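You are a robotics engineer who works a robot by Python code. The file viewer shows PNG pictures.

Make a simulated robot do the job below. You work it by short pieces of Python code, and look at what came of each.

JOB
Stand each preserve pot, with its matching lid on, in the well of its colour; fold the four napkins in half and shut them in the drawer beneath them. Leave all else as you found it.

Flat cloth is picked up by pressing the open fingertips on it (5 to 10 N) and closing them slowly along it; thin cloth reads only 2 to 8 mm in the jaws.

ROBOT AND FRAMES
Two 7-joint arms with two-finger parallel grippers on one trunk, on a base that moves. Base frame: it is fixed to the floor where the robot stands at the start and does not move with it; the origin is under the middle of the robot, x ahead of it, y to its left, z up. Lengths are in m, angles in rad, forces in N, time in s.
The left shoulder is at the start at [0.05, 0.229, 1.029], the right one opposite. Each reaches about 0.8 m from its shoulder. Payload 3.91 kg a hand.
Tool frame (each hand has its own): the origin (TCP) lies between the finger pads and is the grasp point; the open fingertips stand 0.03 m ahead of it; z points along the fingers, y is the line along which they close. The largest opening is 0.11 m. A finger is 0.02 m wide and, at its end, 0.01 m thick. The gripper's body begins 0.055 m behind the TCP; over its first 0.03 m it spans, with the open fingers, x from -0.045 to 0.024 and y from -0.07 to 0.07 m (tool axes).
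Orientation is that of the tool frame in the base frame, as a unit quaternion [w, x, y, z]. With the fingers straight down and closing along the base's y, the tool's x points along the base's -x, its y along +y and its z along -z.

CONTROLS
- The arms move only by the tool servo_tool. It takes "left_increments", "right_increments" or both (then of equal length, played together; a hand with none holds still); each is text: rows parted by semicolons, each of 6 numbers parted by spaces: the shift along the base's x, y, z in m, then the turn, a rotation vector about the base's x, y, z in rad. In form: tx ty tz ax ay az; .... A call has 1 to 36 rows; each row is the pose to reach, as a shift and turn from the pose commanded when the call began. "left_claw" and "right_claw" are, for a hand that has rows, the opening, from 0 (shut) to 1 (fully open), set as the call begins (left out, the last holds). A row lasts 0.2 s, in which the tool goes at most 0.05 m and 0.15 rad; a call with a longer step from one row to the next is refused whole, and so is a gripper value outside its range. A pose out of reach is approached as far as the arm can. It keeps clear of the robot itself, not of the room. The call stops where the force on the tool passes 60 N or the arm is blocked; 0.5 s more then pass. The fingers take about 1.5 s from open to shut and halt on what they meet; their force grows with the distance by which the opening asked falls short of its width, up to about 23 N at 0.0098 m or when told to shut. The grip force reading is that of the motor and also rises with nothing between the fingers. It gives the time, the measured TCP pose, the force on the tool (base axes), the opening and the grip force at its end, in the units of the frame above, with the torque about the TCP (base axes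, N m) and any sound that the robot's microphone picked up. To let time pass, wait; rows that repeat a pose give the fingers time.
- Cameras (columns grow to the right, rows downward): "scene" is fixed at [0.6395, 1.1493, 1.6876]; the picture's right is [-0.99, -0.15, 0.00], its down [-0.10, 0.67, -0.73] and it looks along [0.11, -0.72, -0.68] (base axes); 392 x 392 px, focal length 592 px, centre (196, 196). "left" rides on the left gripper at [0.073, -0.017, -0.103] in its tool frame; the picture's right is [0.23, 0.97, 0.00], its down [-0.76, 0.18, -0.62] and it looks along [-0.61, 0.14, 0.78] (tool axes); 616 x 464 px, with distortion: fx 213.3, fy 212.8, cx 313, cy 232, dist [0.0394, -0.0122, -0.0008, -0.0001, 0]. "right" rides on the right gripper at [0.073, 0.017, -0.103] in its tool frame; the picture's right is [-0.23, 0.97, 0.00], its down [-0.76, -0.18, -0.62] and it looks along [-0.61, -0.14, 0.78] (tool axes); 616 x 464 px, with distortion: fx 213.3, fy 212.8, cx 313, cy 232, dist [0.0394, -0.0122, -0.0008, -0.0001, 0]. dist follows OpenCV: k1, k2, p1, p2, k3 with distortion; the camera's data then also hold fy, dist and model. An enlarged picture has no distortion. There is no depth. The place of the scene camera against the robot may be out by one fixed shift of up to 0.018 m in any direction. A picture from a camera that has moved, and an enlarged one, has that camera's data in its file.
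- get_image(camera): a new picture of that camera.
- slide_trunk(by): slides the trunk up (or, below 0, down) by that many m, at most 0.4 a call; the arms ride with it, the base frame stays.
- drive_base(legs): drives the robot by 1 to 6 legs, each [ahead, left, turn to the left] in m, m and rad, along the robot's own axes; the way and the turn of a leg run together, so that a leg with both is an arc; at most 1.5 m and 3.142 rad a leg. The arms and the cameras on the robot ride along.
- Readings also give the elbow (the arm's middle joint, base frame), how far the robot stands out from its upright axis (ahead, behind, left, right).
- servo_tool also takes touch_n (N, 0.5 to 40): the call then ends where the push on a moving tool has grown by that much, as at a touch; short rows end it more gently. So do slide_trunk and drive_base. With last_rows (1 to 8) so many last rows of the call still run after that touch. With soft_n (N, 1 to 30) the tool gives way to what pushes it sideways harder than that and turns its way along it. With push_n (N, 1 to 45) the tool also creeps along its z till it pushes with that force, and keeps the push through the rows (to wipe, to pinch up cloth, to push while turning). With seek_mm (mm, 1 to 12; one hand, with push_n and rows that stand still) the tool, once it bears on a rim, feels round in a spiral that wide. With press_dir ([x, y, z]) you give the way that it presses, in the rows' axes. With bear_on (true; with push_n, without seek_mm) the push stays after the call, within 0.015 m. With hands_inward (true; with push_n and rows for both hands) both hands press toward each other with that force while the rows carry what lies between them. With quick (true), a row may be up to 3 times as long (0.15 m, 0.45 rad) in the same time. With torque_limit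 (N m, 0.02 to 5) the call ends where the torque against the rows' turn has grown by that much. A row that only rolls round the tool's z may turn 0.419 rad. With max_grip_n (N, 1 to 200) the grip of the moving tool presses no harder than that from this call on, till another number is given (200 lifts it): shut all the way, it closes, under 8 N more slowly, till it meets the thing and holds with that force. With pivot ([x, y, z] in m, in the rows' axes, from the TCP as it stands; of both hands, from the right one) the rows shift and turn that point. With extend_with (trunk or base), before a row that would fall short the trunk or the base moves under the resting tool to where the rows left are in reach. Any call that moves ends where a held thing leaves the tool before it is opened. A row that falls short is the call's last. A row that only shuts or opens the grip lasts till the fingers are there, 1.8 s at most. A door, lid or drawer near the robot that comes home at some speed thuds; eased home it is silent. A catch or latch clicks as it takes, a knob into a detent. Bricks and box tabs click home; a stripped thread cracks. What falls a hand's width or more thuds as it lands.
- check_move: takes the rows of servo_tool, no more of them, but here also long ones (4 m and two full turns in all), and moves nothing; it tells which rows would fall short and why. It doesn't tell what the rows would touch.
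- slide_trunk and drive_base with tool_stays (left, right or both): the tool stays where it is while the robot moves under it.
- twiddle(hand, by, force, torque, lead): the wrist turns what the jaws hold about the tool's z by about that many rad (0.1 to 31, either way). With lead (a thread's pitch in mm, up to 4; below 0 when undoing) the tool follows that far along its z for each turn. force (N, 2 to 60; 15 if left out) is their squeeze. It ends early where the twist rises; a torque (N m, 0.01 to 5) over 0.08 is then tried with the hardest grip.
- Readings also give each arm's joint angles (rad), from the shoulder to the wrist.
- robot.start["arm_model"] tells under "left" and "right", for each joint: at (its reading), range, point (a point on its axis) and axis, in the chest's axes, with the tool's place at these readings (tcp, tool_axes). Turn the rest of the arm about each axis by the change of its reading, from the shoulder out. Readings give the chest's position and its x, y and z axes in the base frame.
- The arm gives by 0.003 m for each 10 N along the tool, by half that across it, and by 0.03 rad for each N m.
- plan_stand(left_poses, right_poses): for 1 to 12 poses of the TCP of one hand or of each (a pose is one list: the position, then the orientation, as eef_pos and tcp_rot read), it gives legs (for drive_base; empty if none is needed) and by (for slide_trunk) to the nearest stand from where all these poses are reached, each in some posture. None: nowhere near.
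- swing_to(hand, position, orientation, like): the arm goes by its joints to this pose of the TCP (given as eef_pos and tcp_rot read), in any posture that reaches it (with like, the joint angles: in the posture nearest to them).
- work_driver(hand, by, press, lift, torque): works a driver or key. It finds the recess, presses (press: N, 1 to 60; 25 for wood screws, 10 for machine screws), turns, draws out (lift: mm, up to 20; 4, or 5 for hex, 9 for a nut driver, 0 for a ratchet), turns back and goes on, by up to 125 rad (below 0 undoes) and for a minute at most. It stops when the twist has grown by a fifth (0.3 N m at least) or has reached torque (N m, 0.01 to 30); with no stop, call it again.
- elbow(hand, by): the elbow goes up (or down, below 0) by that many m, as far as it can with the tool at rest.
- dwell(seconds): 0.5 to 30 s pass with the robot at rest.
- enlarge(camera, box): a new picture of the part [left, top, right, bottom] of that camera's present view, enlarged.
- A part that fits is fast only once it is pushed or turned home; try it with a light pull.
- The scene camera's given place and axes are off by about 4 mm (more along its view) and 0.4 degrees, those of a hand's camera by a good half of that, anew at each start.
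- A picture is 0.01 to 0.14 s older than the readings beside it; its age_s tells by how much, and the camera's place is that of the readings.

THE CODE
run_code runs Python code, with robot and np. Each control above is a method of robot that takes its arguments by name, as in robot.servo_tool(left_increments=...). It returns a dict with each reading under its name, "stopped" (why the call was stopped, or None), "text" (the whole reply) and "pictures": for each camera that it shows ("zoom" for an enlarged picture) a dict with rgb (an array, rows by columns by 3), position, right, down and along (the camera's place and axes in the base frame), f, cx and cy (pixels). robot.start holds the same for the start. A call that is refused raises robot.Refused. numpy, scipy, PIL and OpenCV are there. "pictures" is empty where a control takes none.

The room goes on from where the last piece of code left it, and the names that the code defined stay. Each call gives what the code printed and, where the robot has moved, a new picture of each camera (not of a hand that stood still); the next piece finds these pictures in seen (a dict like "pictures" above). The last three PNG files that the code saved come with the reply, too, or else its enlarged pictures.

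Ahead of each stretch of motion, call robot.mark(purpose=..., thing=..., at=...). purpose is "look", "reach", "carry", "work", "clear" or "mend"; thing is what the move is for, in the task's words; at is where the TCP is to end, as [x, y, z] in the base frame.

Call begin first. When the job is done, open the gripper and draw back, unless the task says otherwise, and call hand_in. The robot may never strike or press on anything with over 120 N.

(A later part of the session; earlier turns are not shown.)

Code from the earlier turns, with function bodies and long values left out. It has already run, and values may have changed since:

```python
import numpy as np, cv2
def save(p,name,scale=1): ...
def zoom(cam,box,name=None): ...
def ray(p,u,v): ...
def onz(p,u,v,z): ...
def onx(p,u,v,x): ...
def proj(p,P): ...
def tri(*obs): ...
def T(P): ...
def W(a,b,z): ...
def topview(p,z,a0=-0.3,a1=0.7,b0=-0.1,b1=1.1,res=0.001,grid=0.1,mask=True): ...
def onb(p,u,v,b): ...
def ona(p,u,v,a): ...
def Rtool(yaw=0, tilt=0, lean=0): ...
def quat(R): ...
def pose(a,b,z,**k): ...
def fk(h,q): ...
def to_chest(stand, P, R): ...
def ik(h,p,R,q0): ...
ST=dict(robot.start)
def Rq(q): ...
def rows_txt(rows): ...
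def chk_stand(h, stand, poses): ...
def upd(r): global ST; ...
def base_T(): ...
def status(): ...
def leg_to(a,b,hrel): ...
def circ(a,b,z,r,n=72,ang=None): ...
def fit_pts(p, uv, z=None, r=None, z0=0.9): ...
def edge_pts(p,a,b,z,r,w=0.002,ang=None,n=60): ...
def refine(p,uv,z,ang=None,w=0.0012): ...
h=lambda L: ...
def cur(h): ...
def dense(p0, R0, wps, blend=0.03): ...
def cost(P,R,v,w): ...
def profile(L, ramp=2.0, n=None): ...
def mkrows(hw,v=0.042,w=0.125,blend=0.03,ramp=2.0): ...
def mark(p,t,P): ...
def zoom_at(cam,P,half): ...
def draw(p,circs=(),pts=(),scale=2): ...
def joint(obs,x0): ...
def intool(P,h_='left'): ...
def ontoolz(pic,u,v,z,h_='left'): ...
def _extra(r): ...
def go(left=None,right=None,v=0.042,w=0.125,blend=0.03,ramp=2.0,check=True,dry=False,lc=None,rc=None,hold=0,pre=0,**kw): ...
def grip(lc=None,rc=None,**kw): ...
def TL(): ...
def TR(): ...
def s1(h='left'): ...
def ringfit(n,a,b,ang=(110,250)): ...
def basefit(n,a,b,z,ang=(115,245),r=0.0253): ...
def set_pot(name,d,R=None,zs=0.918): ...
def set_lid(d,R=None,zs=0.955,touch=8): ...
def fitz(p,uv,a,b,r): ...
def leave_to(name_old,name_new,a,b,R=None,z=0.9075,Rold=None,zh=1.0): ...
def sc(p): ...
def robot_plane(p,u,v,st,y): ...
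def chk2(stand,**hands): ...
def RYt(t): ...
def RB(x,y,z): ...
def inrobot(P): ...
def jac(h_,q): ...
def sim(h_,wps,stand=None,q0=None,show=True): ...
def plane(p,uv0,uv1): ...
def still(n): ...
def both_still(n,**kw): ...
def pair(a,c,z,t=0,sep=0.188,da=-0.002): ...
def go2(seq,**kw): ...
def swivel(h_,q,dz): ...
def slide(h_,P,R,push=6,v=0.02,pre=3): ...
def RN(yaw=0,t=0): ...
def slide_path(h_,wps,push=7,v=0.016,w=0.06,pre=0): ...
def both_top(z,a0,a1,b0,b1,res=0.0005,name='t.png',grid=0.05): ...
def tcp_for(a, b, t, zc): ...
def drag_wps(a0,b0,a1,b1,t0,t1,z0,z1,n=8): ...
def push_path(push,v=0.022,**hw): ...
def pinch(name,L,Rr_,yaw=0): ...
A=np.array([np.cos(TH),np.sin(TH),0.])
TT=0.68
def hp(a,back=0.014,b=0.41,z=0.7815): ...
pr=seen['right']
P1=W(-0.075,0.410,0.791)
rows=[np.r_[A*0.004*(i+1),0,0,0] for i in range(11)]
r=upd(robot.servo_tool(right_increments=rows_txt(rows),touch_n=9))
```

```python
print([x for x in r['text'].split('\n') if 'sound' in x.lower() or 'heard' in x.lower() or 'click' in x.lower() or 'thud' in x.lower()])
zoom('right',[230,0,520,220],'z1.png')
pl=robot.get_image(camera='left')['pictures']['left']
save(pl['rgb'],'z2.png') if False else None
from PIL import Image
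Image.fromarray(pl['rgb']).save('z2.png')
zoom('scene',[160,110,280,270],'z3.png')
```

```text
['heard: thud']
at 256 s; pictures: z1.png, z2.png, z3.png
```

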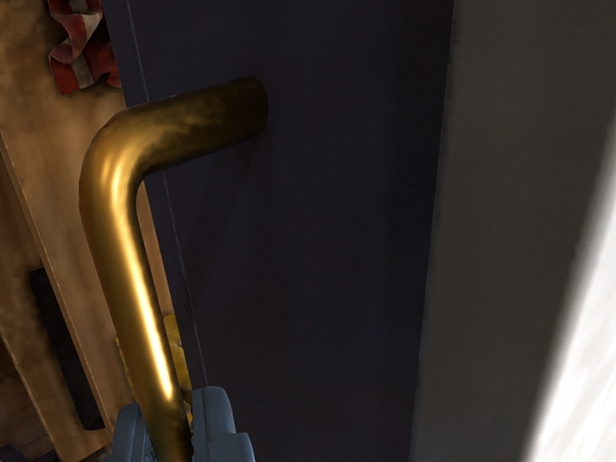

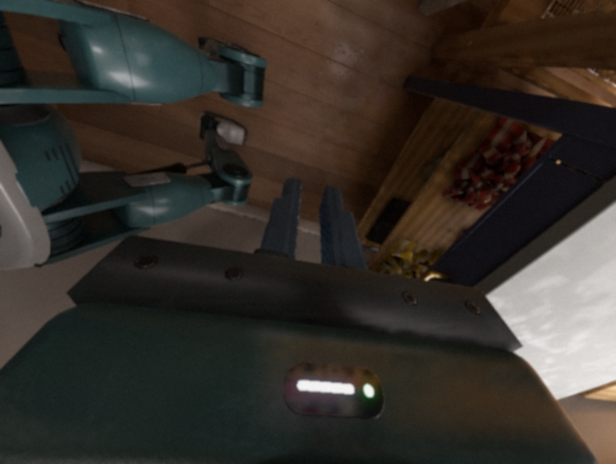

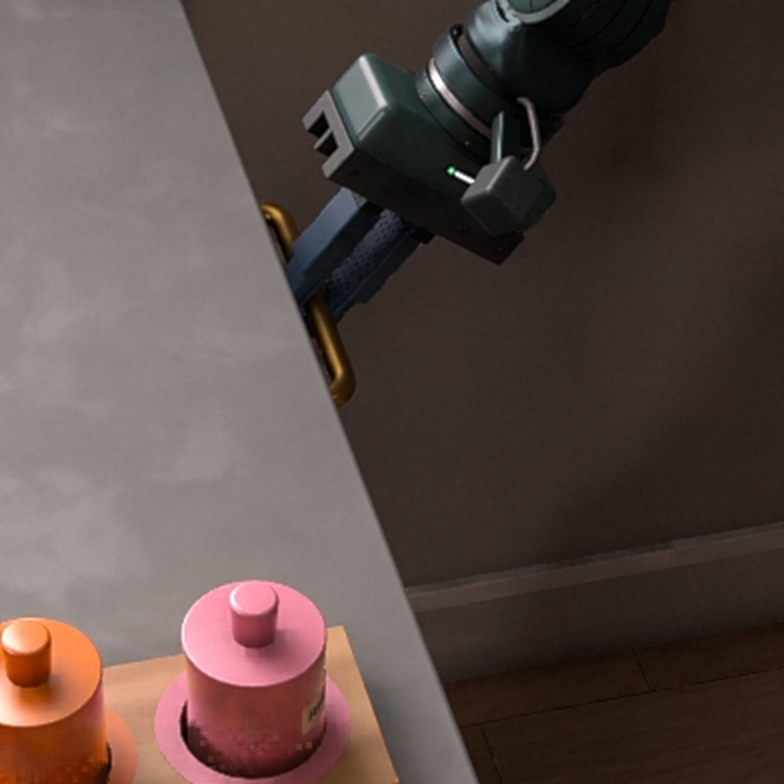

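```python
zoom('left',[340,70,616,310],'z1.png')
print(robot.start['pictures'].keys())
ims=[]
for k in ('left','right'):
    p=robot.start['pictures'][k]; ims.append(p['rgb'])
Image.fromarray(np.hstack(ims)).save('z2.png')
pics=[k for k,v in globals().items() if isinstance(v,dict) and 'rgb' in v and 'position' in v]
for k in pics: print(k, T(np.array(globals()[k]['position'])).round(2), np.round(globals()[k]['along'],2), globals()[k]['rgb'].shape, round(globals()[k]['f']))
```

```text
dict_keys(['scene', 'right', 'left'])
p [-0.44  0.33  1.05] [ 0.6  -0.14 -0.79] (464, 616, 3) 213
z1 [0.24 1.44 1.69] [ 0.11 -0.72 -0.68] (392, 392, 3) 1785
z2 [0.24 1.44 1.69] [ 0.11 -0.72 -0.68] (392, 392, 3) 1785
z3 [-0.44  0.33  1.05] [ 0.6  -0.14 -0.79] (462, 616, 3) 370
za [-0.44  0.33  1.05] [ 0.6  -0.14 -0.79] (462, 616, 3) 500
zb [-0.3   0.77  1.05] [ 0.61  0.14 -0.78] (462, 616, 3) 451
zc [-0.3   0.77  1.05] [ 0.61  0.14 -0.78] (462, 616, 3) 372
zd [-0.44  0.33  1.05] [ 0.6  -0.14 -0.79] (462, 616, 3) 905
ze [0.24 1.44 1.69] [ 0.11 -0.72 -0.68] (392, 392, 3) 1785
zf [0.24 1.44 1.69] [ 0.11 -0.72 -0.68] (392, 392, 3) 1365
zs [0.24 1.44 1.69] [ 0.11 -0.72 -0.68] (392, 392, 3) 1785
zg [-0.44  0.33  1.05] [ 0.6  -0.14 -0.79] (462, 616, 3) 1409
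l1 [0.21 0.75 1.17] [ 0.6   0.18 -0.78] (462, 616, 3) 558
l2 [0.21 0.75 1.17] [ 0.6   0.18 -0.78] (462, 616, 3) 661
r1 [0.1  0.3  1.17] [ 0.61 -0.09 -0.79] (462, 616, 3) 1229
r2 [0.1  0.3  1.17] [ 0.61 -0.09 -0.79] (462, 616, 3) 1238
l3 [0.21 0.75 1.17] [ 0.6   0.18 -0.78] (462, 616, 3) 1264
S2 [0.13 0.61 1.1 ] [ 0.51  0.37 -0.78] (464, 616, 3) 213
m1 [0.13 0.61 1.1 ] [ 0.51  0.37 -0.78] (462, 616, 3) 509
m2 [0.13 0.61 1.1 ] [ 0.51  0.37 -0.78] (462, 616, 3) 435
n1 [-0.    0.73  1.06] [ 0.51  0.36 -0.78] (462, 616, 3) 586
tl1 [0.06 0.58 1.03] [ 0.51  0.36 -0.78] (462, 616, 3) 844
o1 [0.33 0.71 1.1 ] [ 0.51  0.35 -0.79] (462, 616, 3) 621
o2 [0.33 0.71 1.1 ] [ 0.51  0.35 -0.79] (462, 616, 3) 495
pl [-0.37  0.72  1.07] [ 0.4  -0.48 -0.78] (464, 616, 3) 213
wl [0.38 0.68 0.99] [ 0.75  0.46 -0.48] (462, 616, 3) 555
sz [0.24 1.44 1.69] [ 0.11 -0.72 -0.68] (392, 392, 3) 1105
sz2 [0.24 1.44 1.69] [ 0.11 -0.72 -0.68] (392, 392, 3) 1547
sz3 [0.24 1.44 1.69] [ 0.11 -0.72 -0.68] (392, 392, 3) 3570
S3 [0.07 0.3  1.17] [ 0.61 -0.09 -0.79] (464, 616, 3) 213
zr [-0.1   0.53  1.07] [ 0.15 -0.61 -0.78] (462, 616, 3) 556
rs [0.07 0.3  1.17] [ 0.61 -0.09 -0.79] (462, 616, 3) 716
rw [0.07 0.3  1.17] [ 0.61 -0.09 -0.79] (462, 616, 3) 488
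hr [-0.14  0.47  1.14] [ 0.1  -0.61 -0.78] (462, 616, 3) 635
hl [-0.12  0.73  1.16] [ 0.36 -0.51 -0.78] (462, 616, 3) 1231
hs [0.24 1.44 1.69] [ 0.11 -0.72 -0.68] (392, 392, 3) 3570
DL [-0.12  0.73  1.16] [ 0.36 -0.51 -0.78] (464, 616, 3) 213
ds [0.24 1.44 1.69] [ 0.11 -0.72 -0.68] (392, 392, 3) 1105
dsc [0.23 1.43 1.69] [ 0.11 -0.72 -0.68] (392, 392, 3) 1105
PL [0.14 0.6  1.  ] [ 0.34 -0.53 -0.78] (464, 616, 3) 213
PR [0.17 0.41 0.99] [ 0.07 -0.62 -0.78] (464, 616, 3) 213
nl [-0.22  0.72  0.91] [ 0.4  -0.47 -0.78] (462, 616, 3) 516
nr [-0.14  0.52  0.93] [ 0.1  -0.62 -0.78] (462, 616, 3) 622
zz [0.23 1.43 1.69] [ 0.11 -0.72 -0.68] (392, 392, 3) 1450
zd_ [0.23 1.43 1.69] [ 0.11 -0.72 -0.68] (392, 392, 3) 1934
pr [-0.37  0.48  0.88] [ 0.58 -0.42 -0.7 ] (464, 616, 3) 213
zp [0.23 1.43 1.69] [ 0.11 -0.72 -0.68] (392, 392, 3) 2320
zl [-0.13  0.72  1.07] [ 0.4  -0.48 -0.78] (462, 616, 3) 501
zl2 [-0.13  0.72  1.07] [ 0.4  -0.48 -0.78] (462, 616, 3) 1657
zh [-0.33  0.53  1.07] [ 0.15 -0.6  -0.78] (462, 616, 3) 627
at 256 s; pictures: z1.png, z2.png
```

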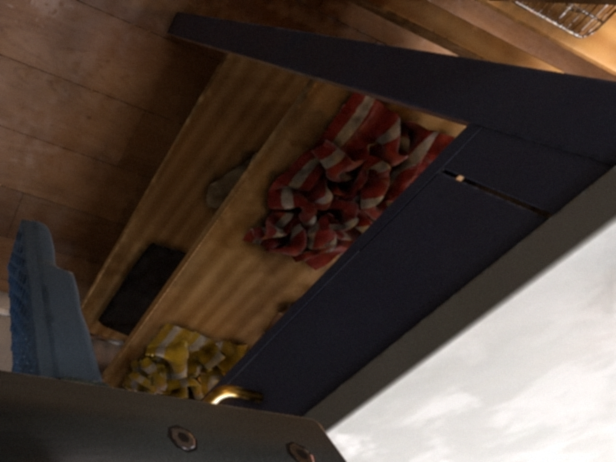

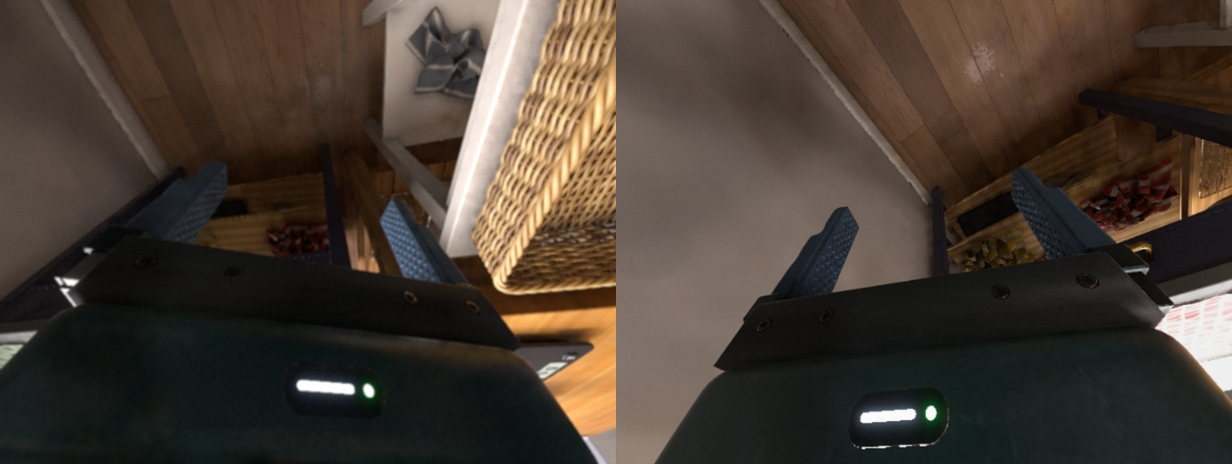

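```python
P0,Rc=cur('right')
dz=Rc.apply([0,0,1])
wps=[(P0-0.06*dz,RYt(TT)),(W(-0.20,0.41,0.93),RYt(0.5))]
go(right=wps,dry=True,blend=0.02)
mark('clear','drawer handle',wps[-1][0])
r=grip(None,0.32)
print(ST['right_gripper_width'],ST['right_contact_force'])
assert ST['right_gripper_width']>0.03
r=go(right=[wps[0]],v=0.03) if False else go(right=wps,blend=0.02,v=0.035,lc=None)
status(); print([x for x in r['text'].split('\n') if 'heard' in x])
```

```text
7 every row is in reach
0.0347 [0.0, -1.2, -1.2]
t 259.2 stopped None base (array([-0.6635,  0.4994]), np.float64(0.002447773547482879)) chest z 1.1441 out [0.5, 0.3, 0.51, 0.44]
  left tcp [-0.3449  0.6516  0.97  ] elbow [-0.3917  0.9484  1.138 ] w 0.015 g 0.1 F [0.0, 0.6, 0.3] q [1.531, 0.843, -1.466, 2.325, 1.609, -1.642, -0.007]
  right tcp [-0.201   0.4093  0.9308] elbow [-0.3393  0.1249  1.1849] w 0.0347 g 0.0 F [0.6, -1.1, -1.1] q [1.745, 0.553, -1.923, 2.056, -2.087, 1.262, 0.068]
[]
at 259 s; pictures: scene, right
```

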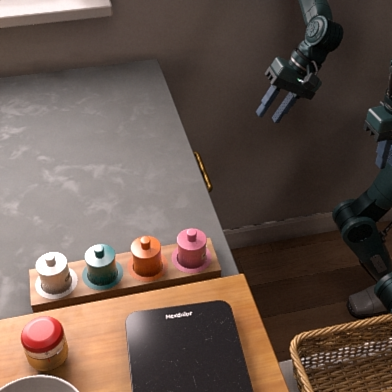

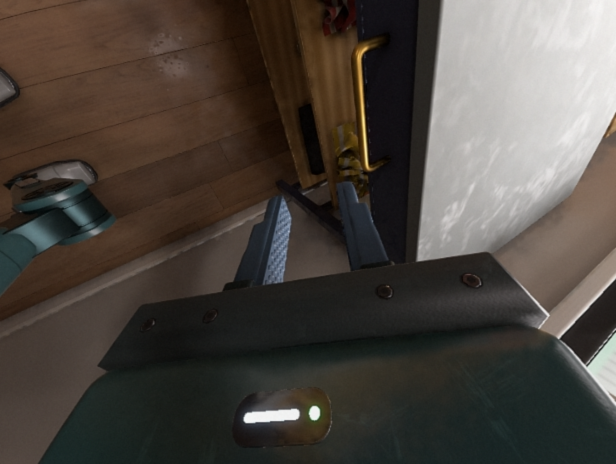

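```python
s0=robot.start['pictures']['scene']['rgb']; s1_=robot.get_image(camera='scene')['pictures']['scene']['rgb']
Image.fromarray(np.hstack([s0,s1_])).resize((1568,784),Image.LANCZOS).save('z1.png')
zoom('scene',[20,165,230,375],'z2.png')
c0=Image.fromarray(s0).crop((175,135,235,205)).resize((600,700),Image.BICUBIC); c1=Image.fromarray(s1_).crop((175,135,235,205)).resize((600,700),Image.BICUBIC)
Image.fromarray(np.hstack([np.array(c0),np.array(c1)])).save('z3.png')
```

```text
at 259 s; pictures: z1.png, z2.png, z3.png
```

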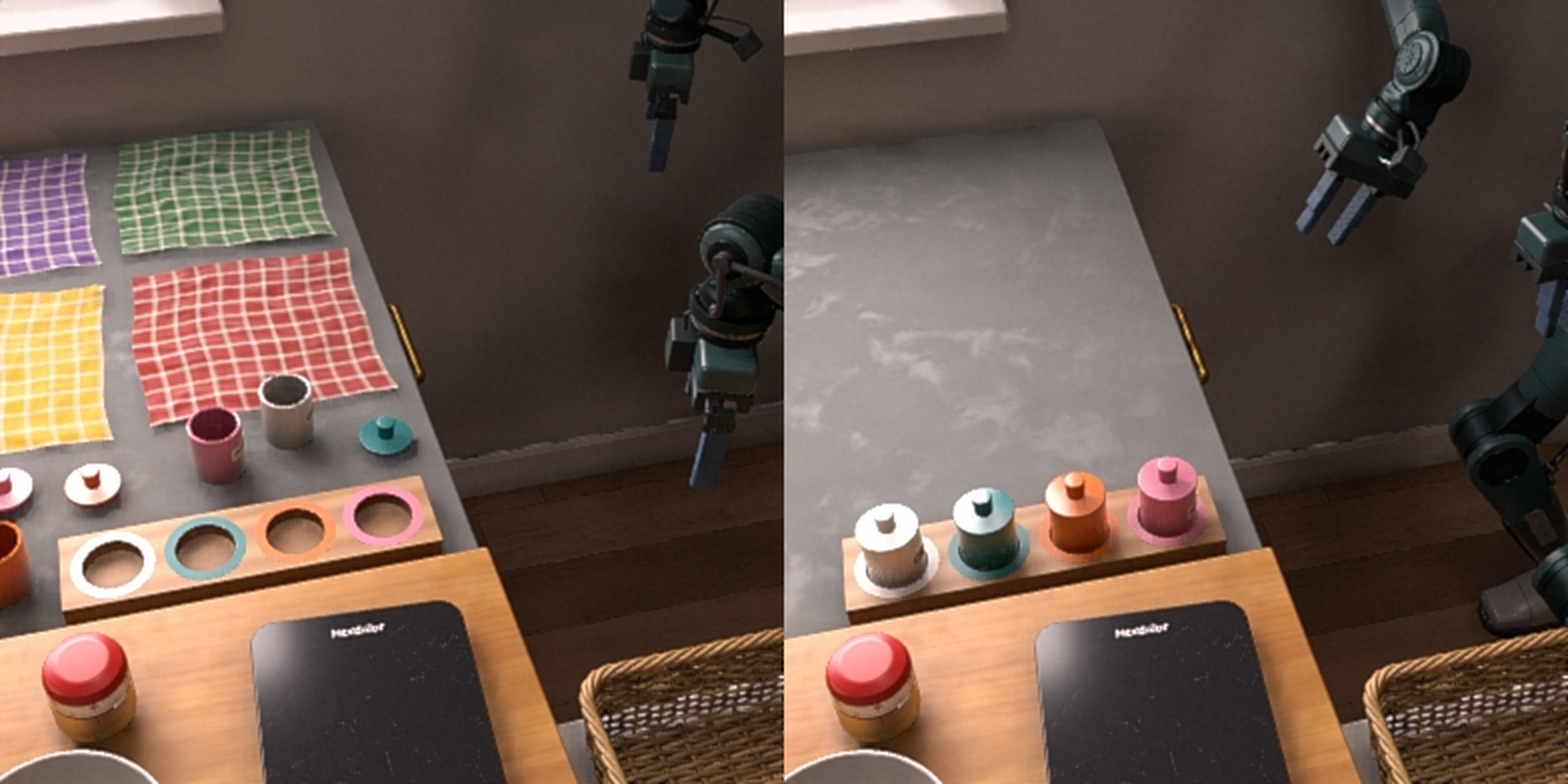

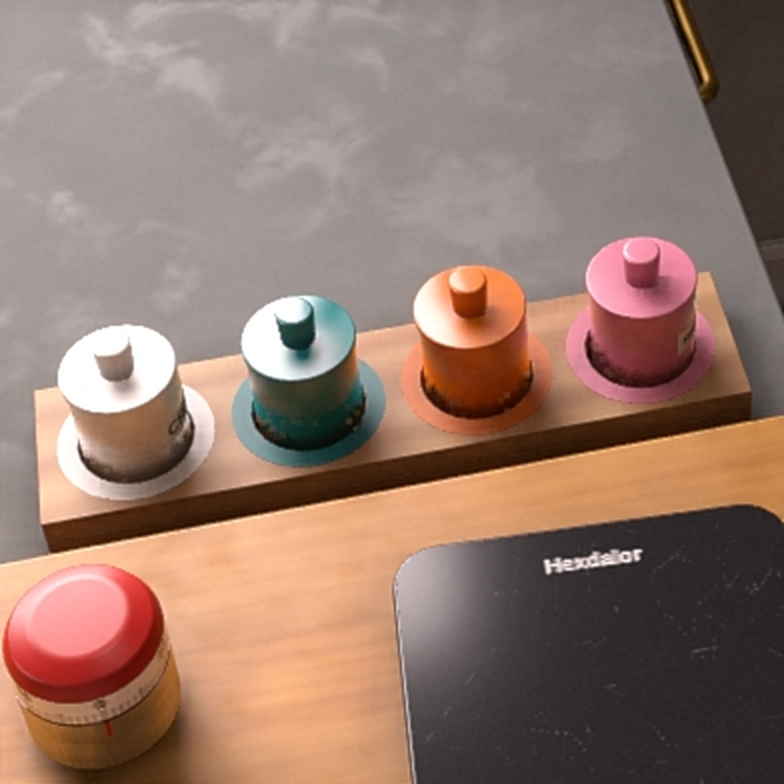

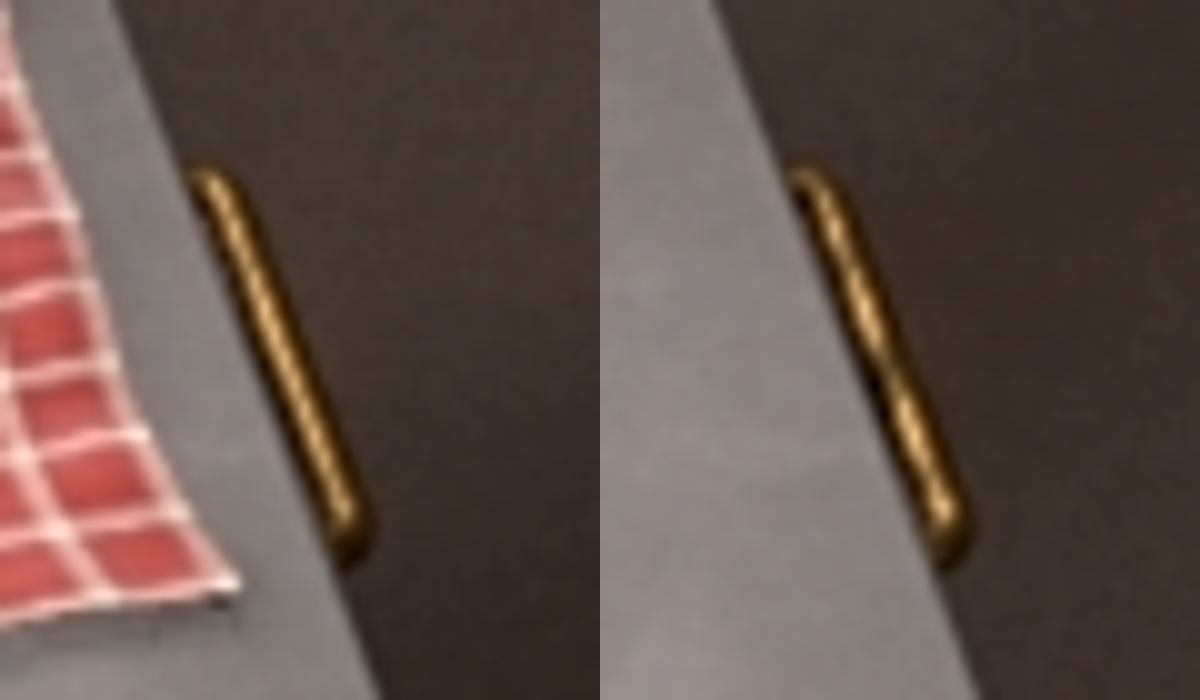

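```python
mark('clear','drawer',cur('right')[0])
r=grip(1.0,1.0)
status()
```

```text
t 260.8 stopped None base (array([-0.6635,  0.4994]), np.float64(0.002447773547482879)) chest z 1.1441 out [0.53, 0.3, 0.51, 0.44]
  left tcp [-0.345   0.6515  0.9701] elbow [-0.3917  0.9484  1.138 ] w 0.1095 g 0.1 F [-0.1, 0.7, 0.3] q [1.531, 0.843, -1.466, 2.325, 1.609, -1.642, -0.005]
  right tcp [-0.2007  0.4095  0.9313] elbow [-0.3384  0.1265  1.185 ] w 0.1102 g 0.0 F [0.7, -0.5, -0.9] q [1.747, 0.548, -1.923, 2.053, -2.082, 1.269, 0.065]
at 261 s; pictures: scene, right, left
```

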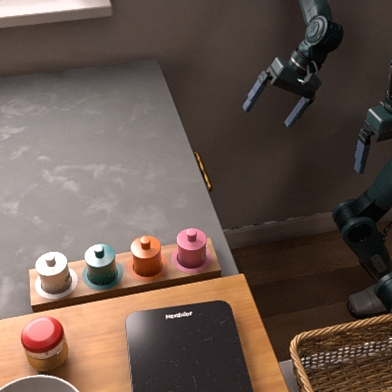

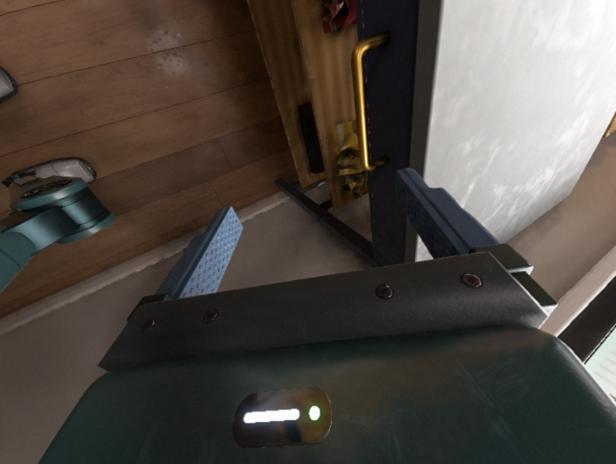

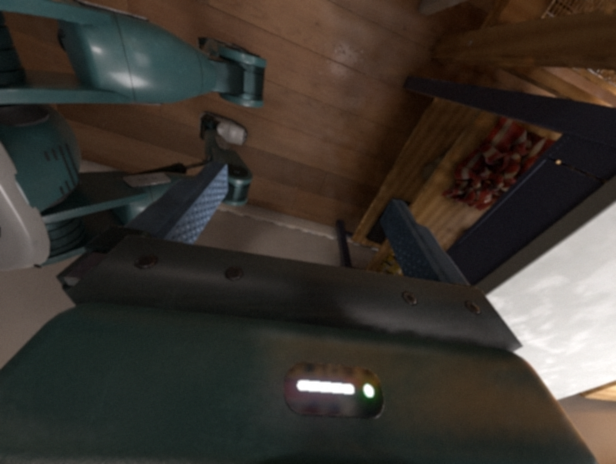

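Request:
hand_in()

```text
Handed in.
```

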